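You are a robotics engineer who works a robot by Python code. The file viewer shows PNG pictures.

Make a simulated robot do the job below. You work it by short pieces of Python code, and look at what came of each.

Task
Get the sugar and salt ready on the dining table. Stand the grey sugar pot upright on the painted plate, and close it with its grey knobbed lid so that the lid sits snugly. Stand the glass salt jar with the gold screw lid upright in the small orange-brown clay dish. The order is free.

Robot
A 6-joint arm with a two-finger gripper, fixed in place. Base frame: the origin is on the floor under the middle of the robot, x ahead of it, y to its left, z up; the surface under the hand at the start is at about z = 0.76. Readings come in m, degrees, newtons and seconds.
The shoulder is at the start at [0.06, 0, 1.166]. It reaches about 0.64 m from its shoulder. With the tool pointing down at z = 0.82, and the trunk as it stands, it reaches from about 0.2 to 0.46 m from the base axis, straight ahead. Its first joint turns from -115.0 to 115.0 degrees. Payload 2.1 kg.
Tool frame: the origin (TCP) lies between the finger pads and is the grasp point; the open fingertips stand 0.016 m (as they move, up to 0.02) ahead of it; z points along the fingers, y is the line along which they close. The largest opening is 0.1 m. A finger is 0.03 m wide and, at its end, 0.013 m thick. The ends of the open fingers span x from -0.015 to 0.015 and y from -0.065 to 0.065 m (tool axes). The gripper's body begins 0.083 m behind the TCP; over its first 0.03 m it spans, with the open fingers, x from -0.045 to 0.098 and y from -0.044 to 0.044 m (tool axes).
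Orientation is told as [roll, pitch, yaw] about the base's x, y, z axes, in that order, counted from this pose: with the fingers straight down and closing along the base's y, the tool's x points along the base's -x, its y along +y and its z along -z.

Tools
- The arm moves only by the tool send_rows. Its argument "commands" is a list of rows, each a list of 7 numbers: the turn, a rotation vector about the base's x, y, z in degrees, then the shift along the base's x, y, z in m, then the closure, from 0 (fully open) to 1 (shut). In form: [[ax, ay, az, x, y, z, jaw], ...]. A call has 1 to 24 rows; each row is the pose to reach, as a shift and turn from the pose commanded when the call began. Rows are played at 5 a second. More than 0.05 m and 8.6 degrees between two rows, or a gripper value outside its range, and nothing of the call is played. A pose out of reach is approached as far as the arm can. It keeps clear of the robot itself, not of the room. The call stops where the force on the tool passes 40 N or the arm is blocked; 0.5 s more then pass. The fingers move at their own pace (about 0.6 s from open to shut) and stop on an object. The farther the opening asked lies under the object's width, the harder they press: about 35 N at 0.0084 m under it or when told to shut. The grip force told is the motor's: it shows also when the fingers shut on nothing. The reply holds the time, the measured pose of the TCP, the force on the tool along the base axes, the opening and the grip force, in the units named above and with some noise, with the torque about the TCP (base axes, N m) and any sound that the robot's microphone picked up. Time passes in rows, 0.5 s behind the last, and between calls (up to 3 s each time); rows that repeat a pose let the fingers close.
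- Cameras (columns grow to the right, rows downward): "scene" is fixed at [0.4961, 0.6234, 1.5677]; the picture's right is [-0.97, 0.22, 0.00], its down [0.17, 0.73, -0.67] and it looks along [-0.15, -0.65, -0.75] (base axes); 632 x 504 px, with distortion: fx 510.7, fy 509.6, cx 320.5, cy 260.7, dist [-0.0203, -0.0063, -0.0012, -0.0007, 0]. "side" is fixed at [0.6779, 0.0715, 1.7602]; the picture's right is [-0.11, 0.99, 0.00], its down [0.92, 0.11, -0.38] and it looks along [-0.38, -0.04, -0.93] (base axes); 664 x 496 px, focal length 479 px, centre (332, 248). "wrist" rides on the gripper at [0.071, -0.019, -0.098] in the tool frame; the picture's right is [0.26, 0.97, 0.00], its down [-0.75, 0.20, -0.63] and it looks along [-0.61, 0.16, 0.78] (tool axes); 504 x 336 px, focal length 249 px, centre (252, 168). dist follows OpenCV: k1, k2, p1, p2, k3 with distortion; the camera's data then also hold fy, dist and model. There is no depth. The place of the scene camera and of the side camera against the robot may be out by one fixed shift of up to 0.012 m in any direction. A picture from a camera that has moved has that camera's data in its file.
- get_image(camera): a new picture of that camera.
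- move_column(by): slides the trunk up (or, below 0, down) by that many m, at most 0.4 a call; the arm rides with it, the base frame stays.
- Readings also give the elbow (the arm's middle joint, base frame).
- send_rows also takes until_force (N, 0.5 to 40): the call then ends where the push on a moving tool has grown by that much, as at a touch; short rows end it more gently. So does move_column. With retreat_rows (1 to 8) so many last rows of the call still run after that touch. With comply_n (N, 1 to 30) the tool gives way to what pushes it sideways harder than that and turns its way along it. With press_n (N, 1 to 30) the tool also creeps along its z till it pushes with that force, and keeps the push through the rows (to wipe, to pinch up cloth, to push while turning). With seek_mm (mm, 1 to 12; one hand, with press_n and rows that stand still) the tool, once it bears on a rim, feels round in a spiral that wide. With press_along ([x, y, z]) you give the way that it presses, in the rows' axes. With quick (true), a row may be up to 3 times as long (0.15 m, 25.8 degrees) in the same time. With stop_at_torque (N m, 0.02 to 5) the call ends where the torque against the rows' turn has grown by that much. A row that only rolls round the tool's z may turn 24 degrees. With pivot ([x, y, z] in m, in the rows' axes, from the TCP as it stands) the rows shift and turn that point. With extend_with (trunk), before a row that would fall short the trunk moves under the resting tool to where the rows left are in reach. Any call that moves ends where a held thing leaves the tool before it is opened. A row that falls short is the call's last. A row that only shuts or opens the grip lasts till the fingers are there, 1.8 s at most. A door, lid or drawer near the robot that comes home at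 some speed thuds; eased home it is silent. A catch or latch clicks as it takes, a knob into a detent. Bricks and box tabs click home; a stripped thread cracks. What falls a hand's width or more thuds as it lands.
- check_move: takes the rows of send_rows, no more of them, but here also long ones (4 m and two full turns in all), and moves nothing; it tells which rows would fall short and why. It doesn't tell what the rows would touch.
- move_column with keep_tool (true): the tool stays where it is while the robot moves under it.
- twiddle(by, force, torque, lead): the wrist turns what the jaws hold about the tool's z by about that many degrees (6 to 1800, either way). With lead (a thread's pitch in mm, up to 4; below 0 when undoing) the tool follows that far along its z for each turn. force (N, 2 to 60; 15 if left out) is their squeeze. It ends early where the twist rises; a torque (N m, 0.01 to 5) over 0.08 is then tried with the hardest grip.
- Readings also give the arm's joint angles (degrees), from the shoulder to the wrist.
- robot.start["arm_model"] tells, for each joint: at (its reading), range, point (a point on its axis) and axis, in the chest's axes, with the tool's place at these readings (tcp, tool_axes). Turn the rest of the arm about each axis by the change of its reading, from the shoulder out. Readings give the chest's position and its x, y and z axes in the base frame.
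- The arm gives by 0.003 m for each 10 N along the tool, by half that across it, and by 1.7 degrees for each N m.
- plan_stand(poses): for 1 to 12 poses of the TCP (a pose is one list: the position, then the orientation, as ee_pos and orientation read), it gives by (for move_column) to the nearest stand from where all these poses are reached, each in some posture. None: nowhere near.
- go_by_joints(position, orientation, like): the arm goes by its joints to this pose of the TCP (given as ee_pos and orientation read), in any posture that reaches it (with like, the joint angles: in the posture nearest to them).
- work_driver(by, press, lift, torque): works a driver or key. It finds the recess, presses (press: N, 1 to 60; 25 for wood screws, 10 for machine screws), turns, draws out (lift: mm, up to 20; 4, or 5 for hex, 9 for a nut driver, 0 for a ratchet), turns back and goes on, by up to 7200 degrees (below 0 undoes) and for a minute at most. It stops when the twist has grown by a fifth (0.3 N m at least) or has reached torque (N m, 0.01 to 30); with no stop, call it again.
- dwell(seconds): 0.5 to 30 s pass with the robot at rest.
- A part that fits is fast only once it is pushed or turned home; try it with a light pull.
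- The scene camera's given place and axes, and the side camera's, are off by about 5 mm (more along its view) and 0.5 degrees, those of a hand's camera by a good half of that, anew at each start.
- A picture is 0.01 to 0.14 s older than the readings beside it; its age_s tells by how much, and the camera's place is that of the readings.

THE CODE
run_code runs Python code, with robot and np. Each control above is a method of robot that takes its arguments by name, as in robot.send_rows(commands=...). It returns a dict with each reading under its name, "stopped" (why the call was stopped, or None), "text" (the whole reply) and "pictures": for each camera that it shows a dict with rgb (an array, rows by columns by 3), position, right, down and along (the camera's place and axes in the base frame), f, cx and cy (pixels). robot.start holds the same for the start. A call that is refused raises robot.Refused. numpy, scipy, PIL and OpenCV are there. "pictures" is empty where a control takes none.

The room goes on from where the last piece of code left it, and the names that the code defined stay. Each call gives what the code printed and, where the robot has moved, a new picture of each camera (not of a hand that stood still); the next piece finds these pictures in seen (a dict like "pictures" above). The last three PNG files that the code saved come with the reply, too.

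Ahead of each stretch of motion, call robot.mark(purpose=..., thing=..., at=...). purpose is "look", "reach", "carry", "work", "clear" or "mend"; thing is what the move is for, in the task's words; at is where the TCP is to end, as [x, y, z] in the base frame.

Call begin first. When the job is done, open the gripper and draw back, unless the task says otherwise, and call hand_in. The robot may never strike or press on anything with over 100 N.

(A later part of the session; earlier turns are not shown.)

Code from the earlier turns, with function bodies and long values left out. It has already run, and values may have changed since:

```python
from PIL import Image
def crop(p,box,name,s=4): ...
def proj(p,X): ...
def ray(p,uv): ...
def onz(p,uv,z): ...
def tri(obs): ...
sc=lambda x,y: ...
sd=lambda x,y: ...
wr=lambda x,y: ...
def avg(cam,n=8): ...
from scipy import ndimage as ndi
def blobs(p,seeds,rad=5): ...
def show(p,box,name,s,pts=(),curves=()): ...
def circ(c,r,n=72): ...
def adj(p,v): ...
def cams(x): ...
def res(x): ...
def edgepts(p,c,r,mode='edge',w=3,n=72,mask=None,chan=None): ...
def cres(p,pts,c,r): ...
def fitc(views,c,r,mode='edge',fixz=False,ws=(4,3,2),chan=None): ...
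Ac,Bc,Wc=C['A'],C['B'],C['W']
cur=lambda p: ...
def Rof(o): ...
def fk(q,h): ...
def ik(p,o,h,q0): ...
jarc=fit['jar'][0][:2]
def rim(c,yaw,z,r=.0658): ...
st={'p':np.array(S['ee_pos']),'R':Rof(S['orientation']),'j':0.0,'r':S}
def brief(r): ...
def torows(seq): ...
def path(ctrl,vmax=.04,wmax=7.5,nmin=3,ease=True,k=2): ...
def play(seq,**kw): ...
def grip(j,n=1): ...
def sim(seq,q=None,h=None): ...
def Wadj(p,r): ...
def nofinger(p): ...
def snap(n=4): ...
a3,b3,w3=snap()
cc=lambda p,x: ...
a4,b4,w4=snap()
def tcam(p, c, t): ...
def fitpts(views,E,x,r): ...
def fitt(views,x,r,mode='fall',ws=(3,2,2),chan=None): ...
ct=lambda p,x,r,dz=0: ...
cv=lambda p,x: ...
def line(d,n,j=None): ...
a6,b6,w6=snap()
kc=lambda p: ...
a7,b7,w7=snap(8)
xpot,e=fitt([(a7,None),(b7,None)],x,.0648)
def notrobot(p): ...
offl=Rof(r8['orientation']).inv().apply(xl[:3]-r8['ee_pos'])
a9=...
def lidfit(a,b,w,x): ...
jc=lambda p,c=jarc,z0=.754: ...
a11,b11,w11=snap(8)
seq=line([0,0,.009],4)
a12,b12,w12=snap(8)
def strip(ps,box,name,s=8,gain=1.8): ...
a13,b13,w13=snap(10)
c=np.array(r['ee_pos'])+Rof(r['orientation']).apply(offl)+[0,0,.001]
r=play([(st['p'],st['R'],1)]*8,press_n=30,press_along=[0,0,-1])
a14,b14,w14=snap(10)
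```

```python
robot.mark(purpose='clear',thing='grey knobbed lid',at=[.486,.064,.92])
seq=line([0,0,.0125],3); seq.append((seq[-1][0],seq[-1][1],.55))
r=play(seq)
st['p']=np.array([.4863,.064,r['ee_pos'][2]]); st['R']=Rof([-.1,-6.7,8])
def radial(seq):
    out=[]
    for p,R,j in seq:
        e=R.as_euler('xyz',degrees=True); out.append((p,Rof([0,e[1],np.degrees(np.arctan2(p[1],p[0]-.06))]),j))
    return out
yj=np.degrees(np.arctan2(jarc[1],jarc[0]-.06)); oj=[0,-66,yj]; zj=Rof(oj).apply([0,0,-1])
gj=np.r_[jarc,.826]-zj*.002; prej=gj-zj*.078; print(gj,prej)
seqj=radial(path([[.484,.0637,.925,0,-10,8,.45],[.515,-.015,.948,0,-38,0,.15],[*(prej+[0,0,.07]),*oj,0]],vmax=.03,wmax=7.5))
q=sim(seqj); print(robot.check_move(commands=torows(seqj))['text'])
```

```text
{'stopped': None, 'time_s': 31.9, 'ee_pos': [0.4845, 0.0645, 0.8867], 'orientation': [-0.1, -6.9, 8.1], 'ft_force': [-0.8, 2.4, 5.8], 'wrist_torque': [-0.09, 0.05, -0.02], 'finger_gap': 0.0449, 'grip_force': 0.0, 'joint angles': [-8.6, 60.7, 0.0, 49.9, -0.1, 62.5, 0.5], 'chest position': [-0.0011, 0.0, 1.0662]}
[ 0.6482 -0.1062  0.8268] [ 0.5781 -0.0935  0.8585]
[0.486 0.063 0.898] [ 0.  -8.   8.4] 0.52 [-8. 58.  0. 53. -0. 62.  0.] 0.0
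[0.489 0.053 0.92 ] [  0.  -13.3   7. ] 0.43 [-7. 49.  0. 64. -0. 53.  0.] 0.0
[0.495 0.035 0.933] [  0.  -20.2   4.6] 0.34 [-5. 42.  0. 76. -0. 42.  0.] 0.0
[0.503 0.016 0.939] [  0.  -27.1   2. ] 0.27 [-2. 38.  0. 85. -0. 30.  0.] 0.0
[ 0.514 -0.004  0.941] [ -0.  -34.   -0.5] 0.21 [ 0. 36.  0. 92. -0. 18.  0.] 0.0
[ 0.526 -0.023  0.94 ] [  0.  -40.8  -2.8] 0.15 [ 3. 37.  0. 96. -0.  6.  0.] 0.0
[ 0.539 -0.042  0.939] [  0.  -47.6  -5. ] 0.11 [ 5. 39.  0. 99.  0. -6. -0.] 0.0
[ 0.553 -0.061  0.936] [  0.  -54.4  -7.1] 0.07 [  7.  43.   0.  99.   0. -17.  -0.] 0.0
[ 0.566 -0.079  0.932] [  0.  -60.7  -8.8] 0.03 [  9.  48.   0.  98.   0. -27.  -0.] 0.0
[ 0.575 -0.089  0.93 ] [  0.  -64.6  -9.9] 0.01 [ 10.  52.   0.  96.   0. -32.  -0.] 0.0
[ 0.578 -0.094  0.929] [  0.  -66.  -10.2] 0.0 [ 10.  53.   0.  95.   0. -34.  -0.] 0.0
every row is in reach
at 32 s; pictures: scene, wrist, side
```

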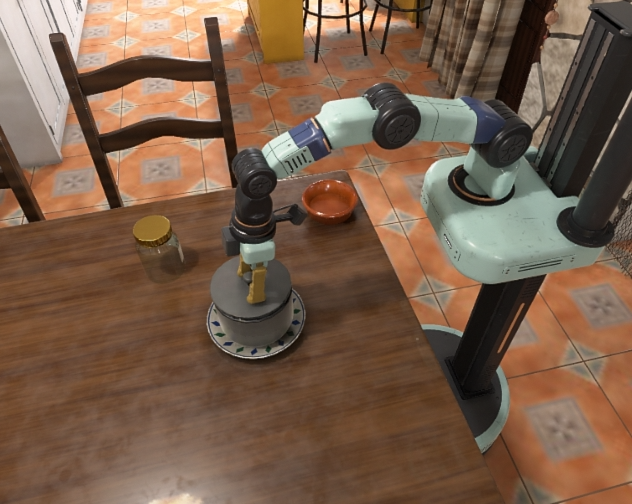

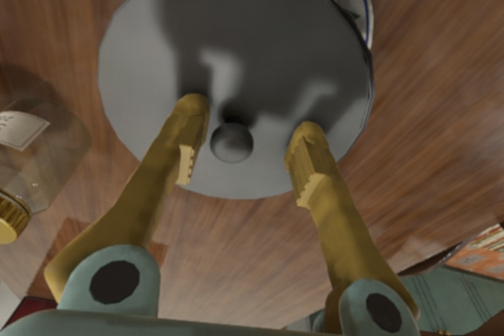

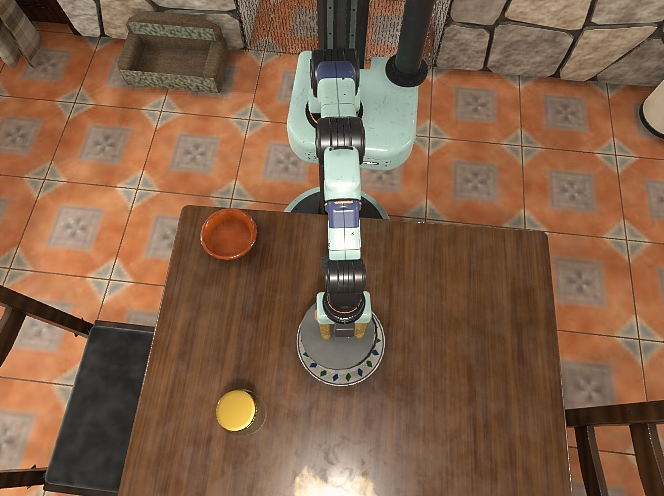

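```python
a15,b15,w15=snap(10)
strip([a14,a15],(195,245,315,365),'a.png',7,1.5)
strip([b14,b15],(285,285,395,395),'b.png',7,1.3)
show(w15,(0,0,504,336),'c.png',3,curves=[ct(w15,xpot+[0,0,.002,0,0],.0685)])
nf=nofinger(w15)
xw,e=fitt([(w15,lambda q:nf(q) and (q[0]<340))],np.array([.487,.053,.865,.05,0]),.0695,chan=[-.5,0,1],ws=(10,6,4,3)); print(xw,np.degrees(xw[3:]),e)
```

```text
[ 0.4861  0.0541  0.8625 -0.0094  0.0001] [-0.5373  0.0057] 0.1648041777344092
at 32 s; pictures: a.png, b.png, c.png
```

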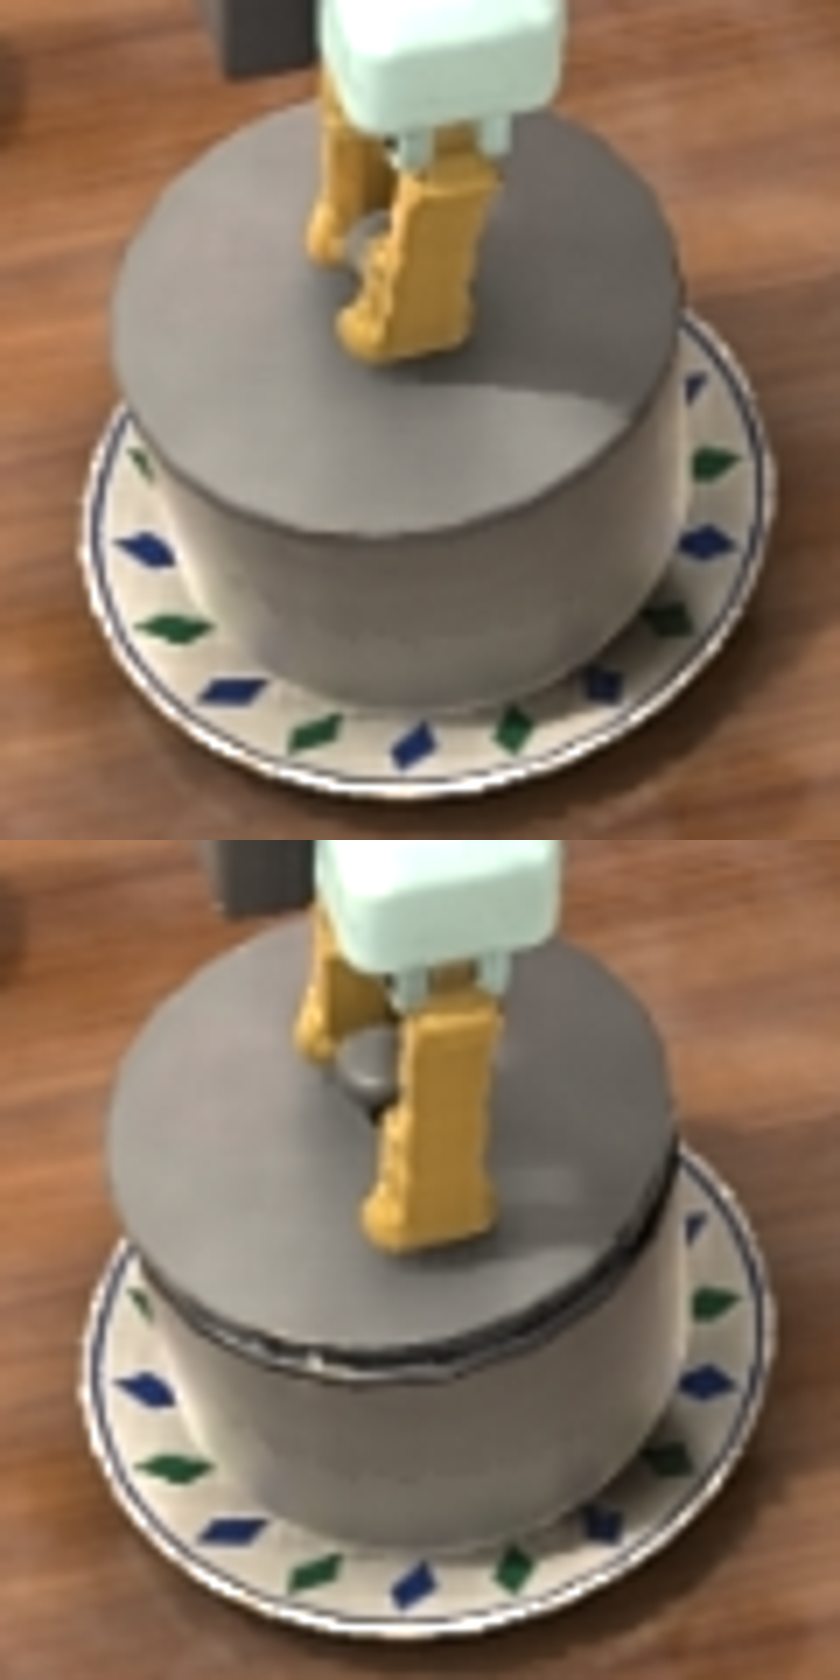

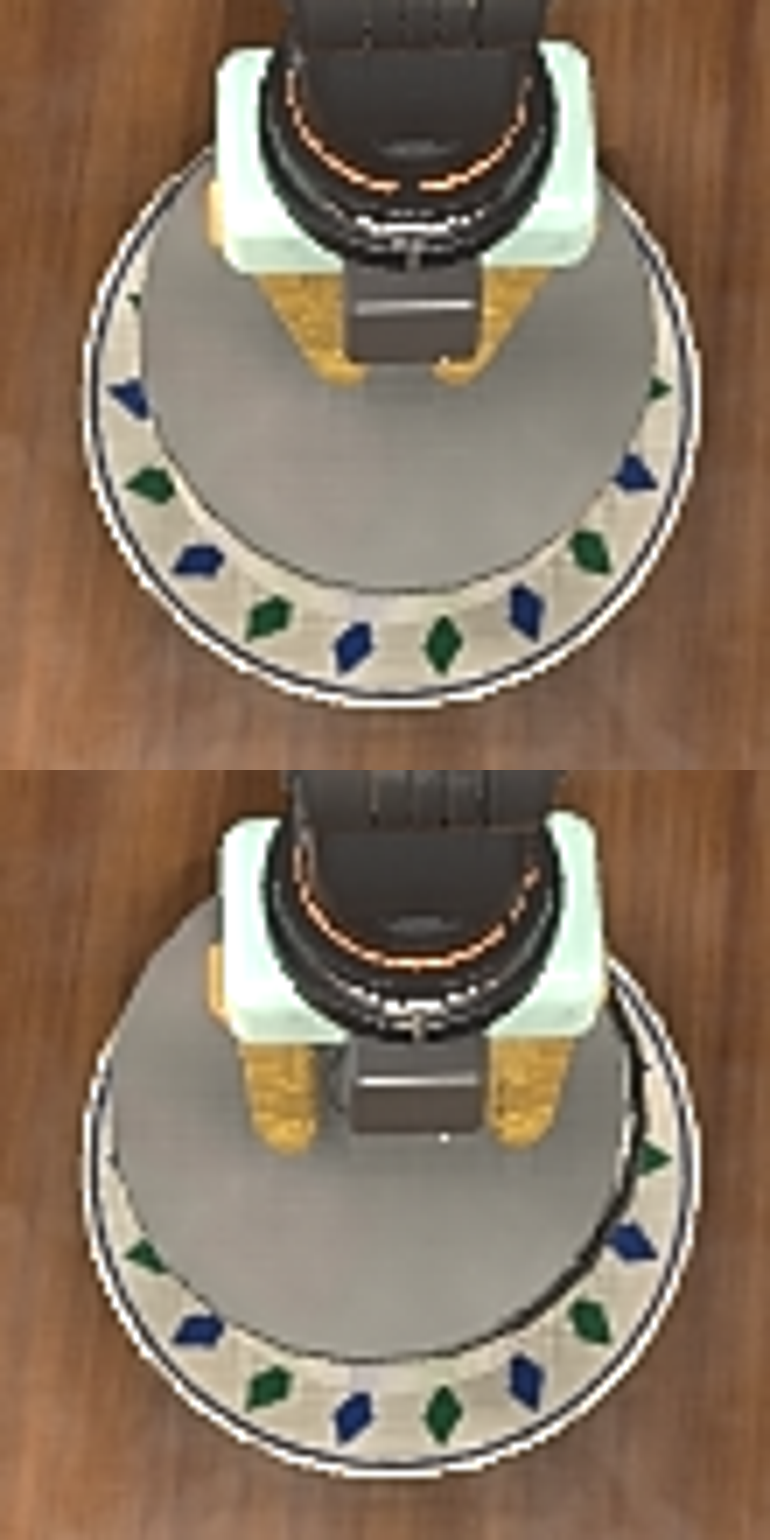

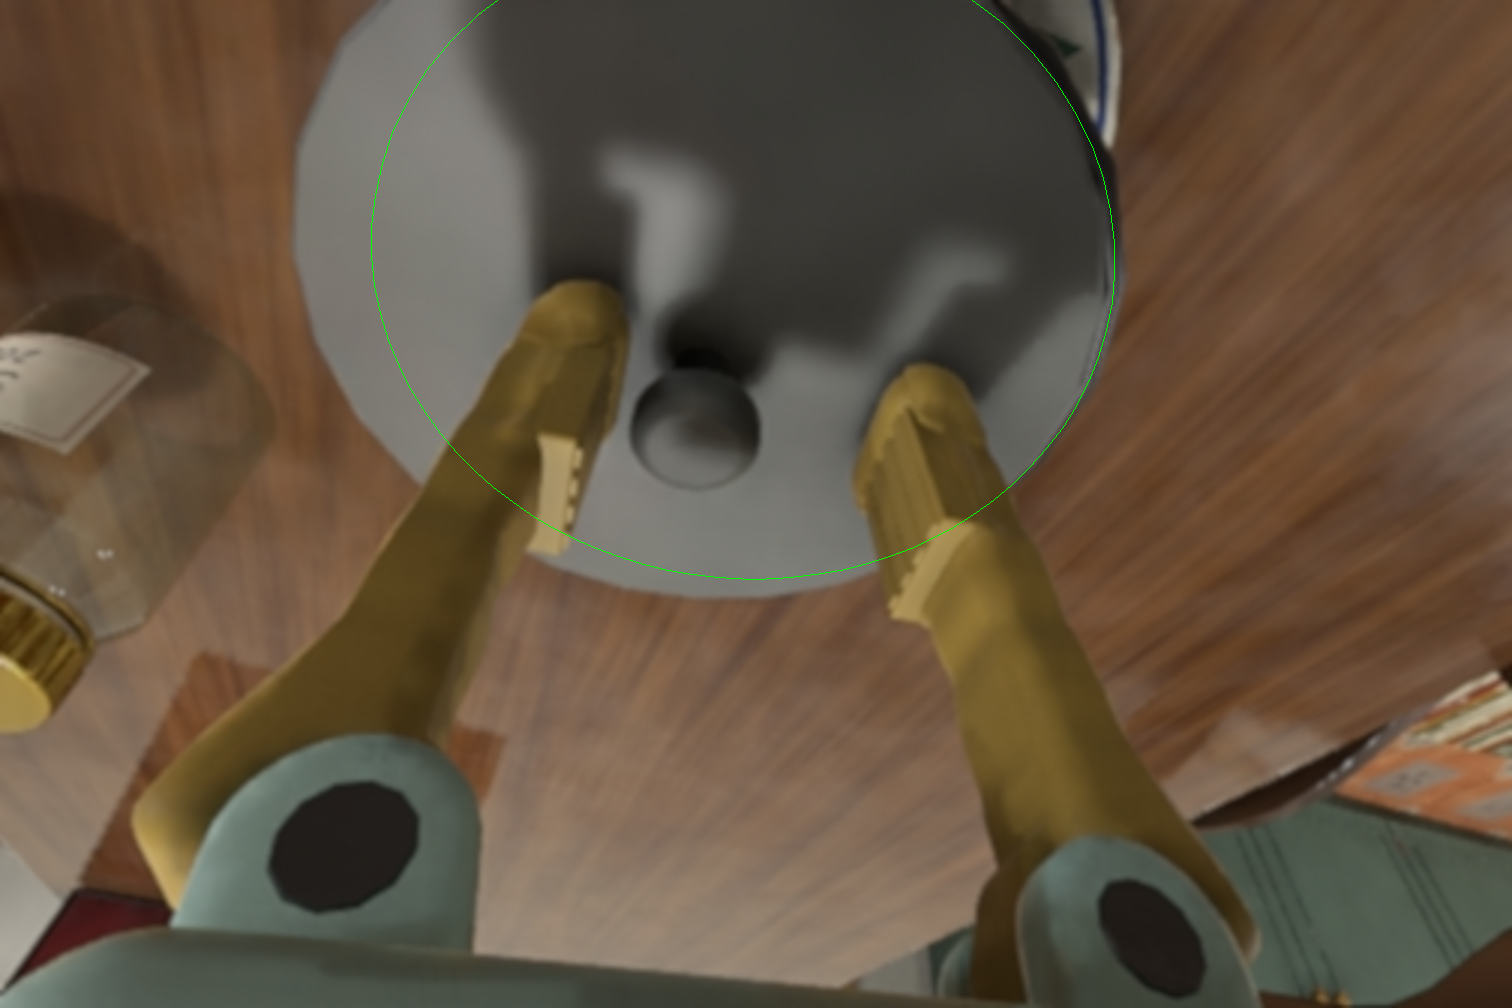

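```python
def ortho(p,xr,yr,z,res=.001):
    X,Y=np.meshgrid(np.arange(*xr,res),np.arange(*yr,res)); uv=proj(p,np.c_[X.ravel(),Y.ravel(),np.full(X.size,z)])
    g=np.log(p['rgb'].astype(float).mean(2)+5)
    v=ndi.map_coordinates(g,[uv[:,1]-.5,uv[:,0]-.5],order=1).reshape(X.shape)
    return ndi.gaussian_filter(v,1.2)-ndi.gaussian_filter(v,6)
def tablez(p,q,xr,yr):
    zs=np.arange(.74,.775,.0005); c=[np.corrcoef(ortho(p,xr,yr,z).ravel(),ortho(q,xr,yr,z).ravel())[0,1] for z in zs]; return round(zs[np.argmax(c)],4),round(max(c),2)
print('fixed',tablez(Ac,Bc,(.48,.6),(.2,.38)),tablez(Ac,Bc,(.38,.55),(-.25,-.08)))
print('w/fixed',tablez(Wc,Bc,(.24,.31),(.22,.36)),tablez(Wc,Ac,(.24,.31),(.22,.36)),tablez(w7,Bc,(.47,.52),(.12,.22)),tablez(w7,Ac,(.47,.52),(.17,.22)),tablez(w7,Ac,(.28,.36),(.33,.4)),tablez(w7,Wc,(.28,.33),(.33,.4)))
def enh(p,box,s,g=.55):
    im=np.clip((p['rgb']/160.)**g*255,0,255).astype(np.uint8)
    return Image.fromarray(im).crop(box).resize(((box[2]-box[0])*s,(box[3]-box[1])*s),Image.LANCZOS).rotate(180)
enh(w3,(230,215,320,305),12).save('a.png'); enh(w4,(290,165,365,240),14).save('b.png'); enh(w6,(325,150,504,250),7).save('c.png')
```

```text
fixed (np.float64(0.771), np.float64(0.05)) (np.float64(0.754), np.float64(0.9))
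w/fixed (np.float64(0.755), np.float64(0.81)) (np.float64(0.7545), np.float64(0.86)) (np.float64(0.7725), np.float64(0.11)) (np.float64(0.754), np.float64(0.81)) (np.float64(0.7545), np.float64(0.48)) (np.float64(0.754), np.float64(0.81))
at 32 s; pictures: a.png, b.png, c.png
```

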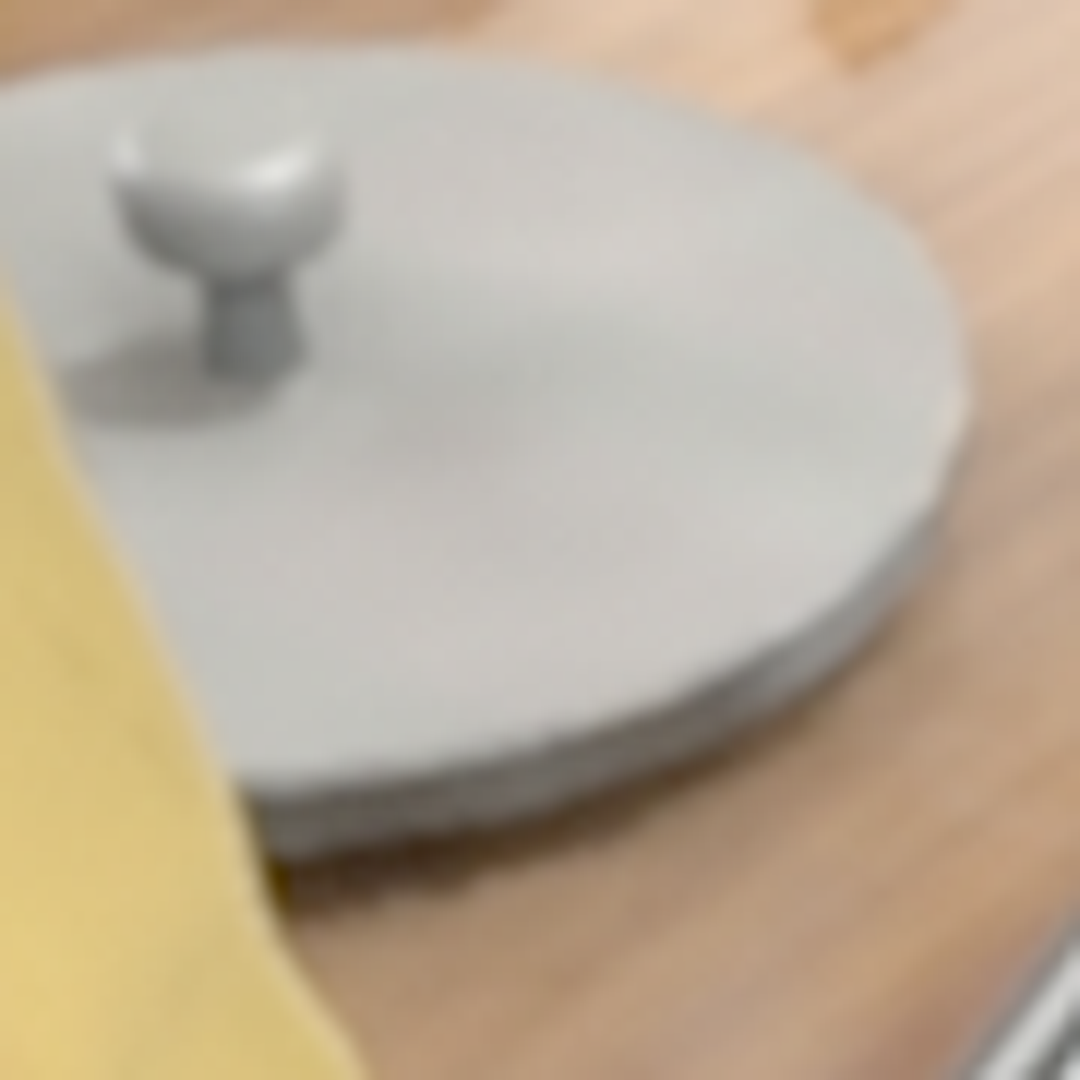

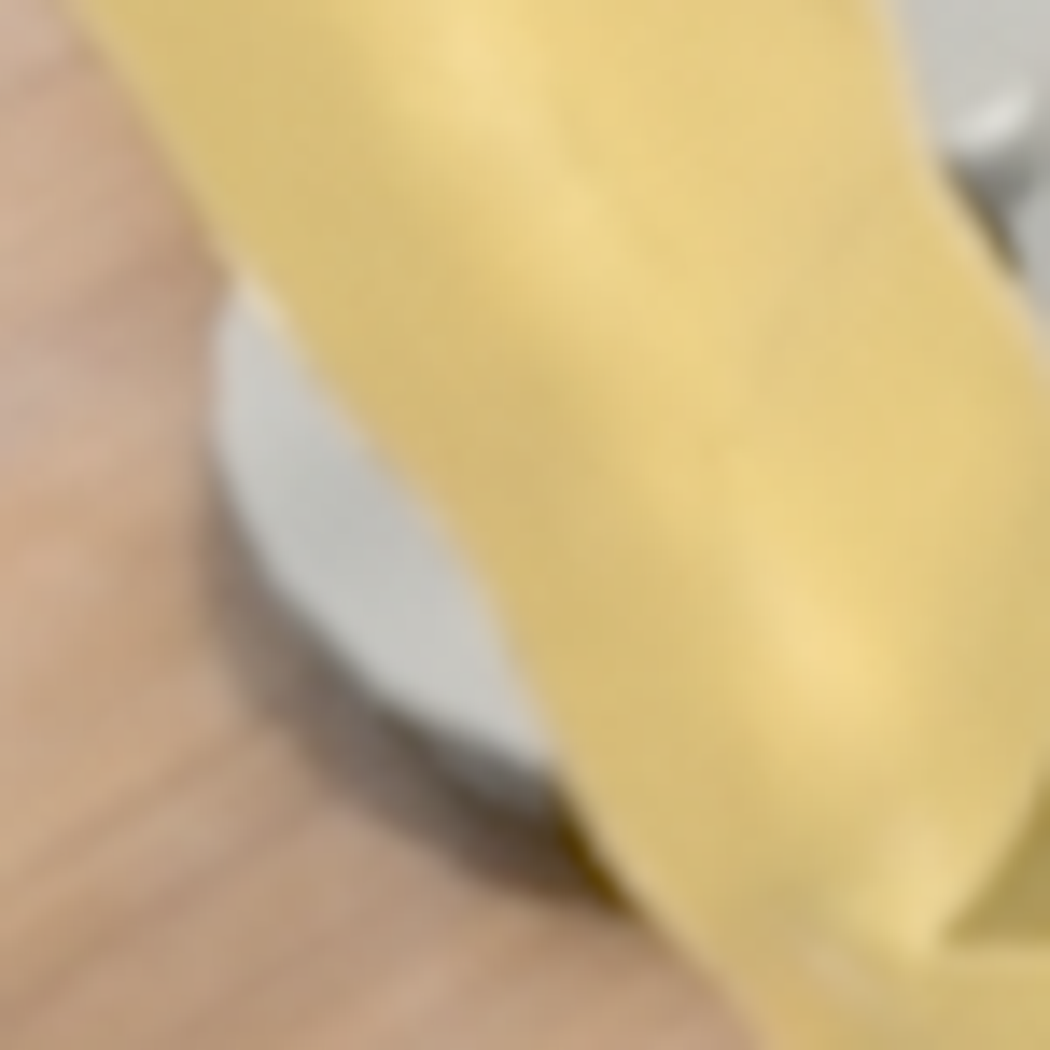

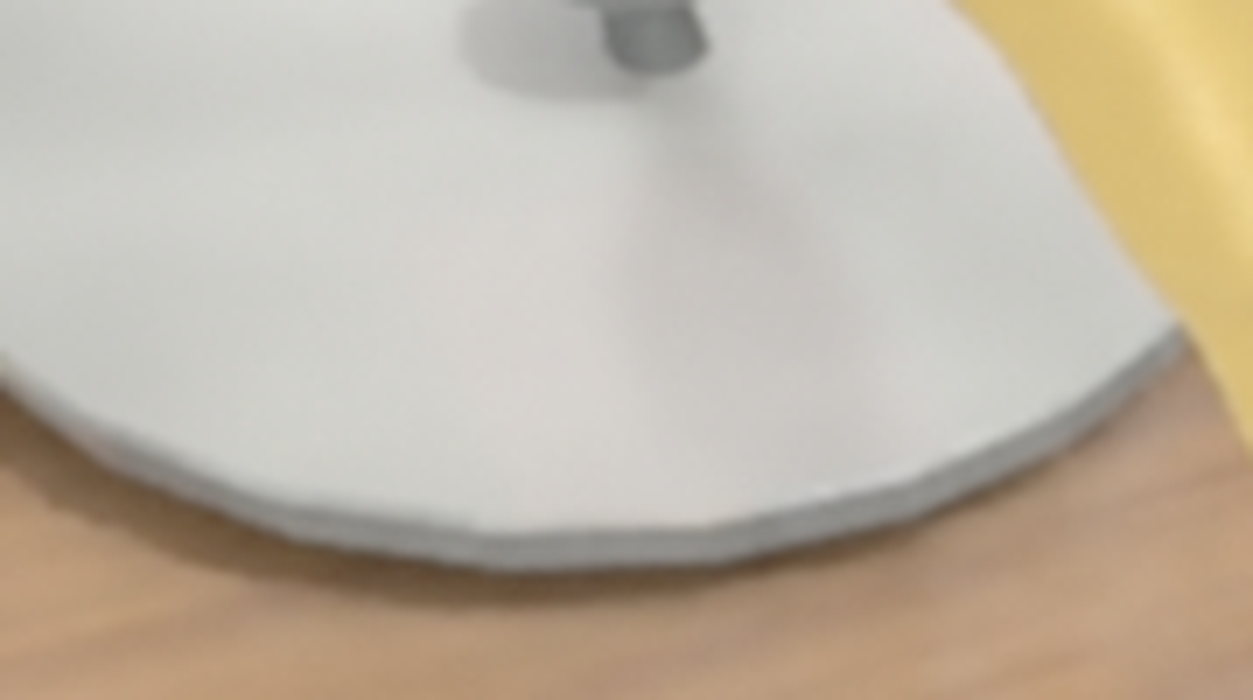

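```python
robot.mark(purpose='mend',thing='grey knobbed lid',at=[.486,.064,.8895])
st['p']=np.array([.4863,.064,.884])
seq=line([0,0,.0058],2); seq+= [(seq[-1][0],seq[-1][1],.86)]
r=play(seq)
a16,b16,w16=snap(10)
x,xw=lidfit(a16,b16,w16,np.array([.4875,.062,.859,0,0]))
pc=lambda p:[ct(p,xpot,.0698,.0075)]
show(a16,(195,245,315,365),'a.png',9,curves=pc(a16));show(b16,(285,285,395,395),'b.png',10,curves=pc(b16))
```

```text
{'stopped': None, 'time_s': 33.4, 'ee_pos': [0.486, 0.0641, 0.8884], 'orientation': [0.1, -6.7, 8.2], 'ft_force': [-0.1, -0.5, 0.5], 'wrist_torque': [0.01, 0.0, -0.04], 'finger_gap': 0.0169, 'grip_force': 6.5, 'joint angles': [-8.5, 60.6, 0.0, 49.2, 0.1, 63.3, 0.3], 'chest position': [0.0005, 0.0, 1.0659]}
fixed [0.4858 0.0623 0.8634] [-1.6917  1.6357] 0.2600446839496572
wrist [0.4846 0.0645 0.8643] [1.0003 0.1004] 0.23607248716405202
at 33 s; pictures: scene, wrist, side, a.png, b.png
```

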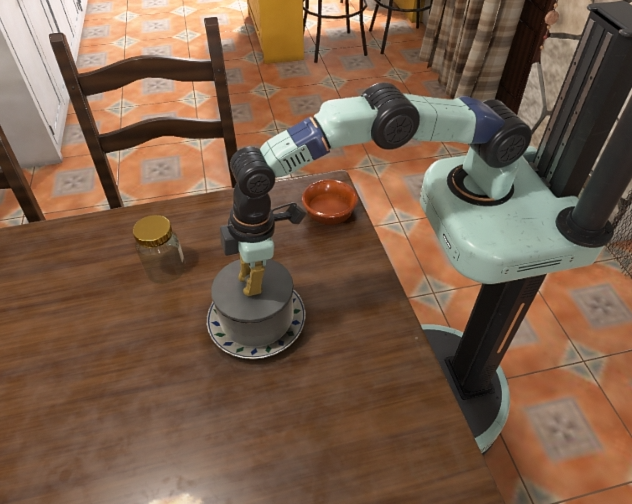

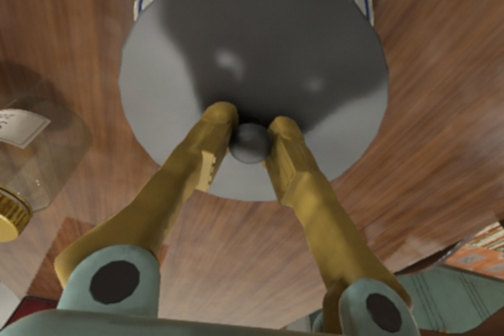

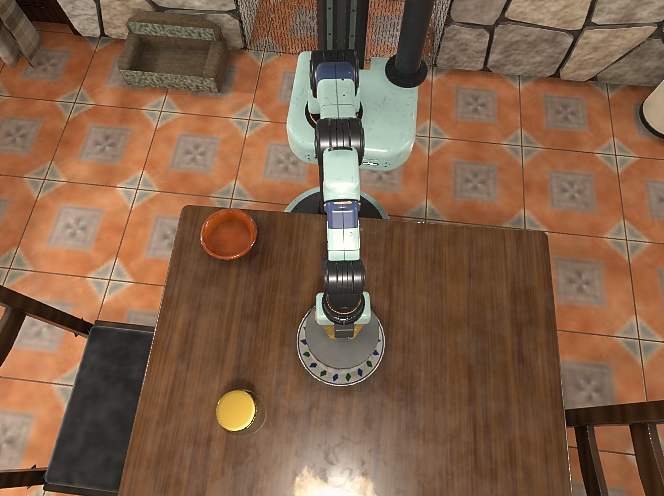

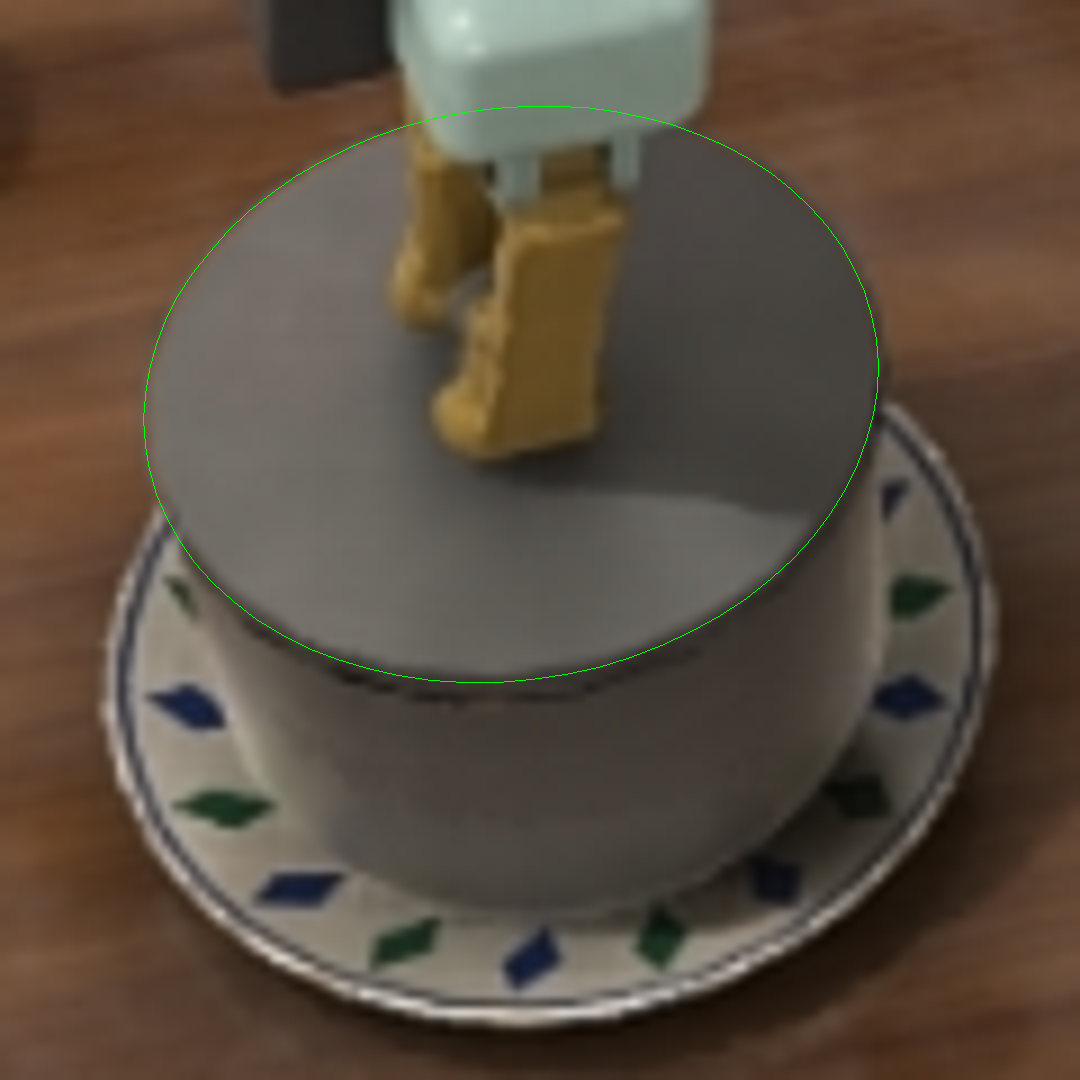

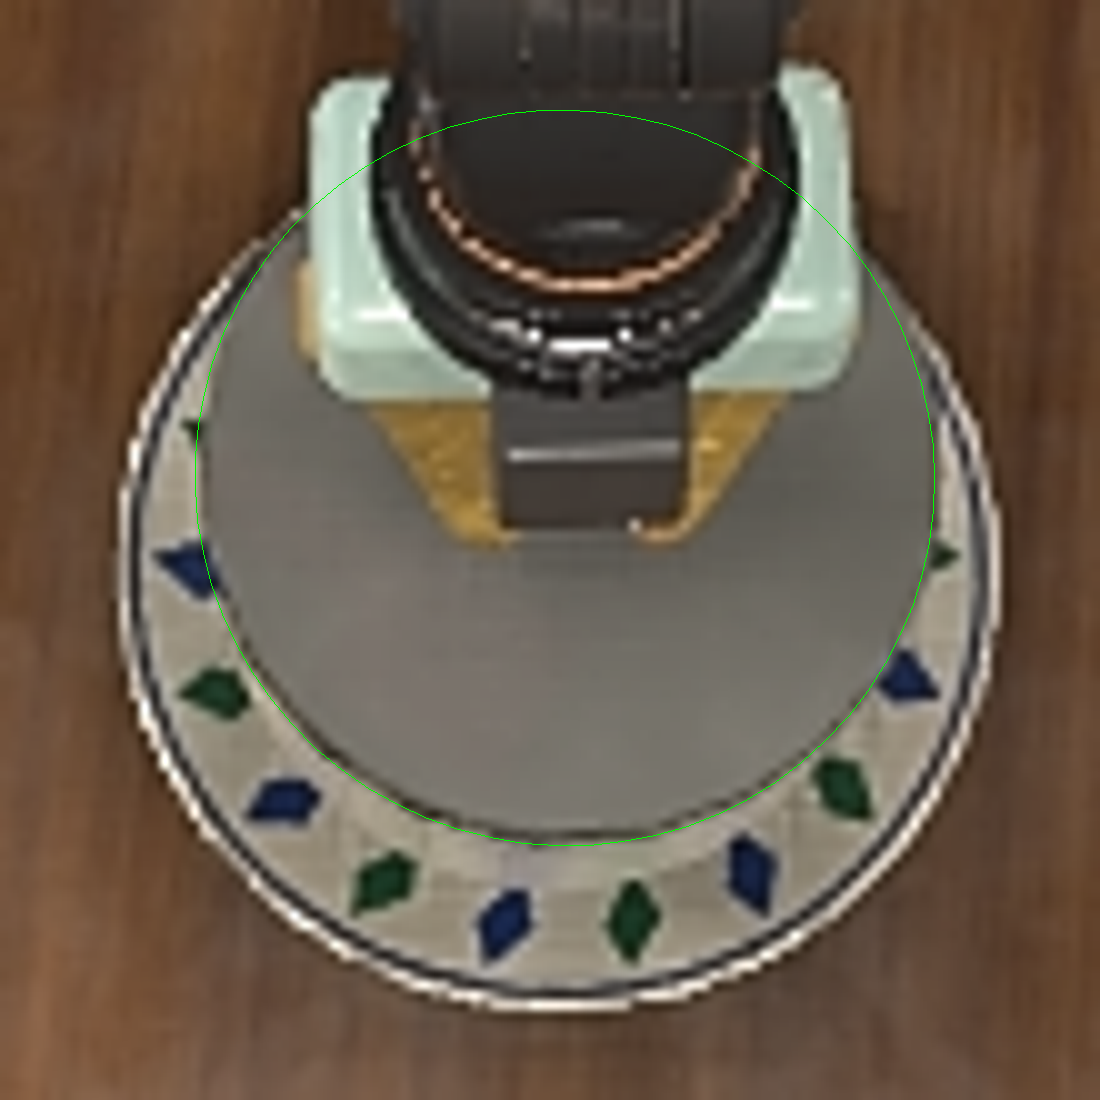

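```python
robot.mark(purpose='mend',thing='grey knobbed lid',at=[.4885,.0638,.8865])
r=play(line([.0024,-.0003,-.0028],3))
a17,b17,w17=snap(10)
x,xw=lidfit(a17,b17,w17,np.array([.4875,.062,.859,0,0]))
show(a17,(195,245,315,365),'a.png',9,curves=pc(a17));show(b17,(285,285,395,395),'b.png',10,curves=pc(b17));show(b14,(285,285,395,395),'c.png',10,curves=pc(b14))
```

```text
{'stopped': None, 'time_s': 34.2, 'ee_pos': [0.4879, 0.0647, 0.8869], 'orientation': [0.0, -6.7, 8.2], 'ft_force': [0.0, 1.0, 0.0], 'wrist_torque': [-0.03, -0.02, -0.03], 'finger_gap': 0.0169, 'grip_force': 6.0, 'joint angles': [-8.5, 61.8, 0.0, 47.4, 0.0, 63.9, 0.4], 'chest position': [0.0002, 0.0, 1.0659]}
fixed [0.4881 0.0625 0.8595] [-0.1552 -0.6677] 0.4194456629358069
wrist [0.4863 0.0636 0.861 ] [-0.0085  0.329 ] 0.1844786150187215
at 34 s; pictures: scene, wrist, side, a.png, b.png, c.png
```

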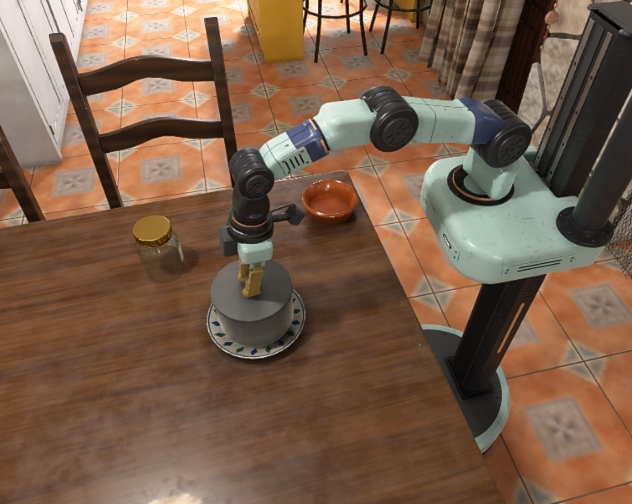

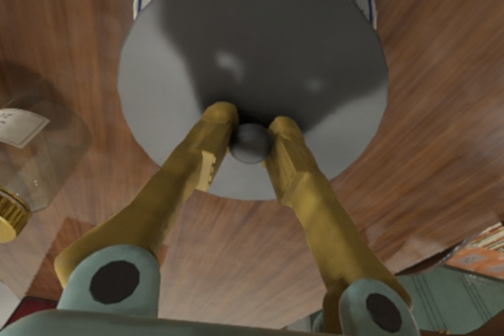

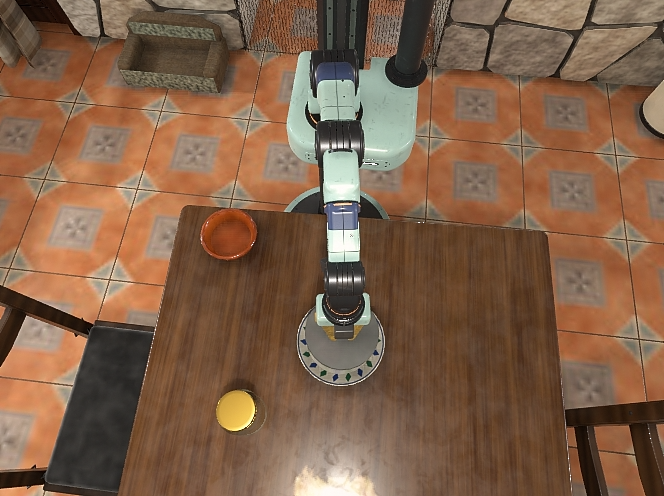

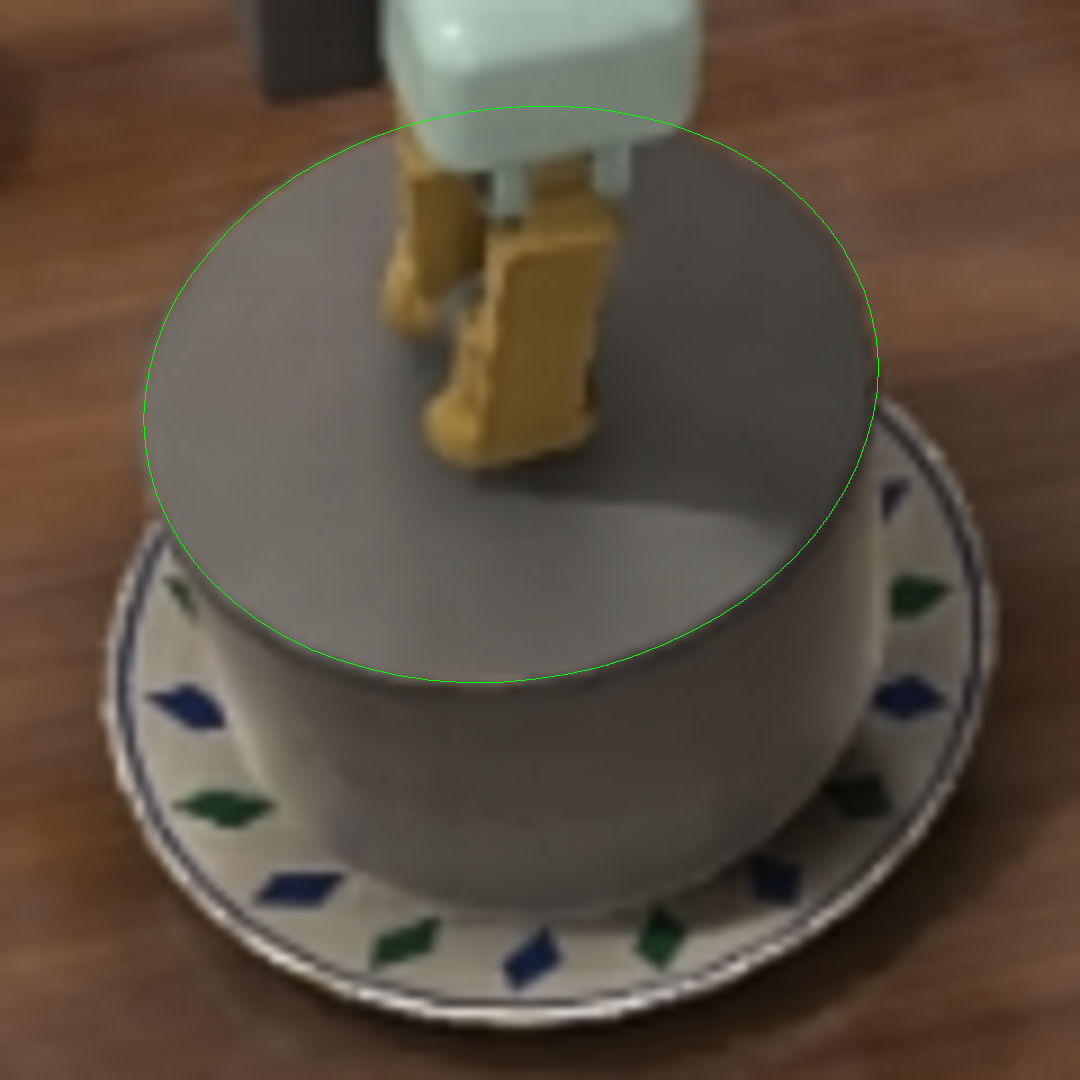

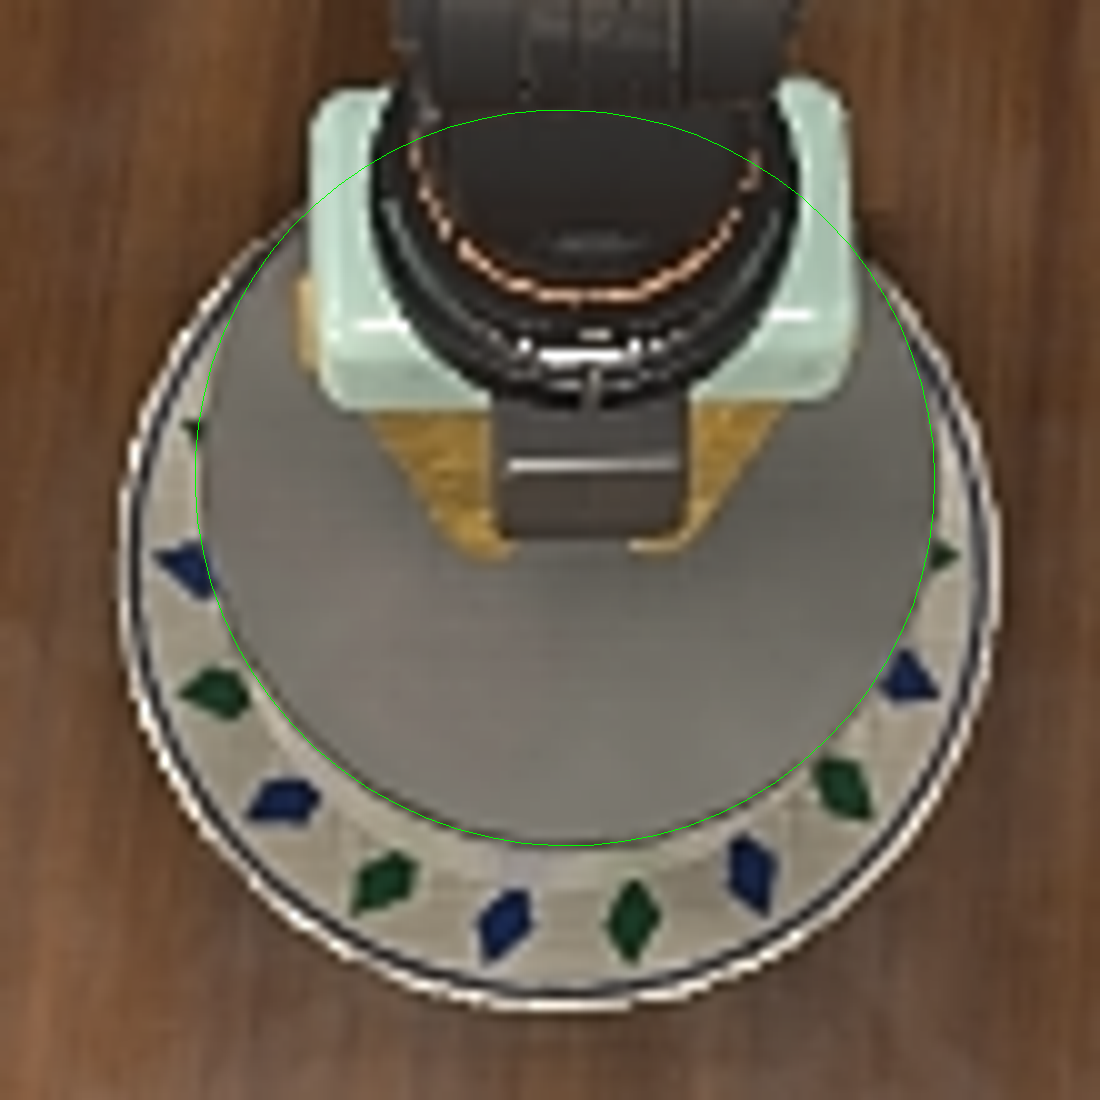

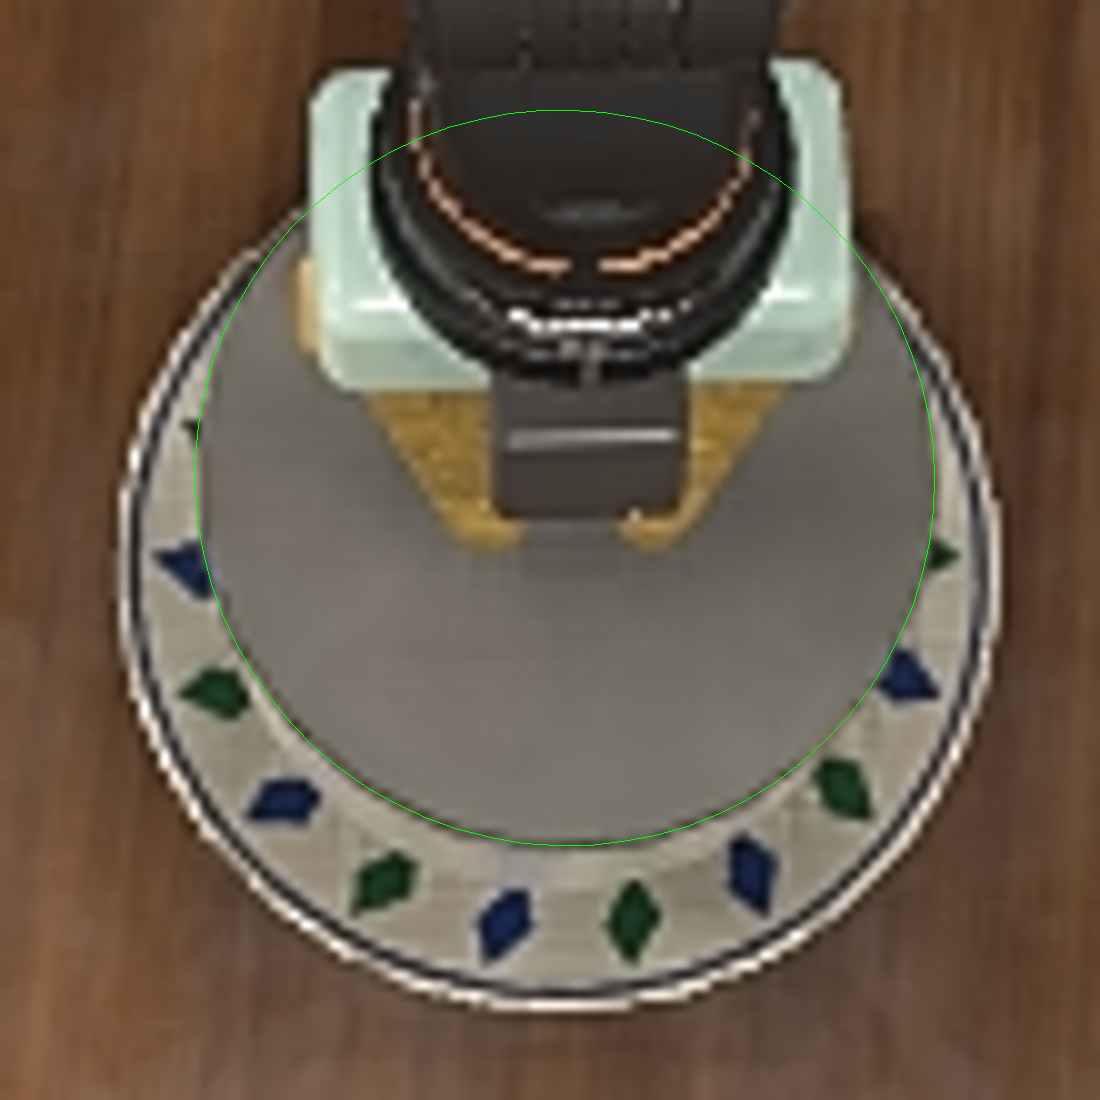

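```python
p=st['p'].copy(); R_=st['R']
robot.mark(purpose='clear',thing='grey knobbed lid',at=[float(p[0]),float(p[1]),.917])
seq=[(p,R_,.755),(p+[0,0,.003],R_,.6),(p+[0,0,.007],R_,.5),(p+[-.0005,0,.016],Rof([0,-7.2,8.2]),.45),(p+[-.001,0,.030],Rof([0,-9,8.4]),.4)]
r=play(seq)
a18,b18,w18=snap(8)
x,xw=lidfit(a18,b18,w18,np.array([.4875,.062,.859,0,0]))
if np.linalg.norm(x[:2]-xpot[:2])<.002 and not r['stopped']:
    robot.mark(purpose='reach',thing='glass salt jar',at=[float(a) for a in gj])
    seqj=radial(path([[.488,.045,.94,0,-17,8,.35],[.52,-.02,.948,0,-40,0,.15],[*(prej+[0,0,.07]),*oj,0]],vmax=.03,wmax=7.5))
    m=robot.check_move(commands=torows(seqj))['text']; print(m)
    if 'every row' in m: r=play(seqj)
a19,b19,w19=snap(8)
show(a19,(195,245,315,365),'a.png',9,curves=pc(a19));show(b19,(285,285,395,395),'b.png',10,curves=pc(b19));show(w19,(0,0,504,336),'c.png',3,curves=jc(w19))
```

```text
{'stopped': None, 'time_s': 36.2, 'ee_pos': [0.4882, 0.0646, 0.916], 'orientation': [0.1, -8.9, 8.7], 'ft_force': [-0.1, 0.2, -0.1], 'wrist_torque': [-0.04, 0.02, 0.01], 'finger_gap': 0.0594, 'grip_force': 0.0, 'joint angles': [-8.4, 55.5, 0.0, 52.0, 0.1, 63.6, -0.3], 'chest position': [0.0003, 0.0, 1.0659]}
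fixed [0.4884 0.0605 0.858 ] [-1.0822 -0.4122] 0.3218394792364221
wrist [0.4879 0.0619 0.8615] [-0.8586  0.635 ] 0.12183633331819166
every row is in reach
{'stopped': None, 'time_s': 38.8, 'ee_pos': [0.5774, -0.0959, 0.9282], 'orientation': [0.1, -66.0, -10.3], 'ft_force': [0.2, 0.6, 0.0], 'wrist_torque': [-0.01, 0.01, 0.04], 'finger_gap': 0.0995, 'grip_force': 0.2, 'joint angles': [10.5, 53.4, 0.0, 94.7, -0.8, -34.0, 0.6], 'chest position': [0.0003, -0.0001, 1.0659]}
at 39 s; pictures: scene, wrist, side, a.png, b.png, c.png
```

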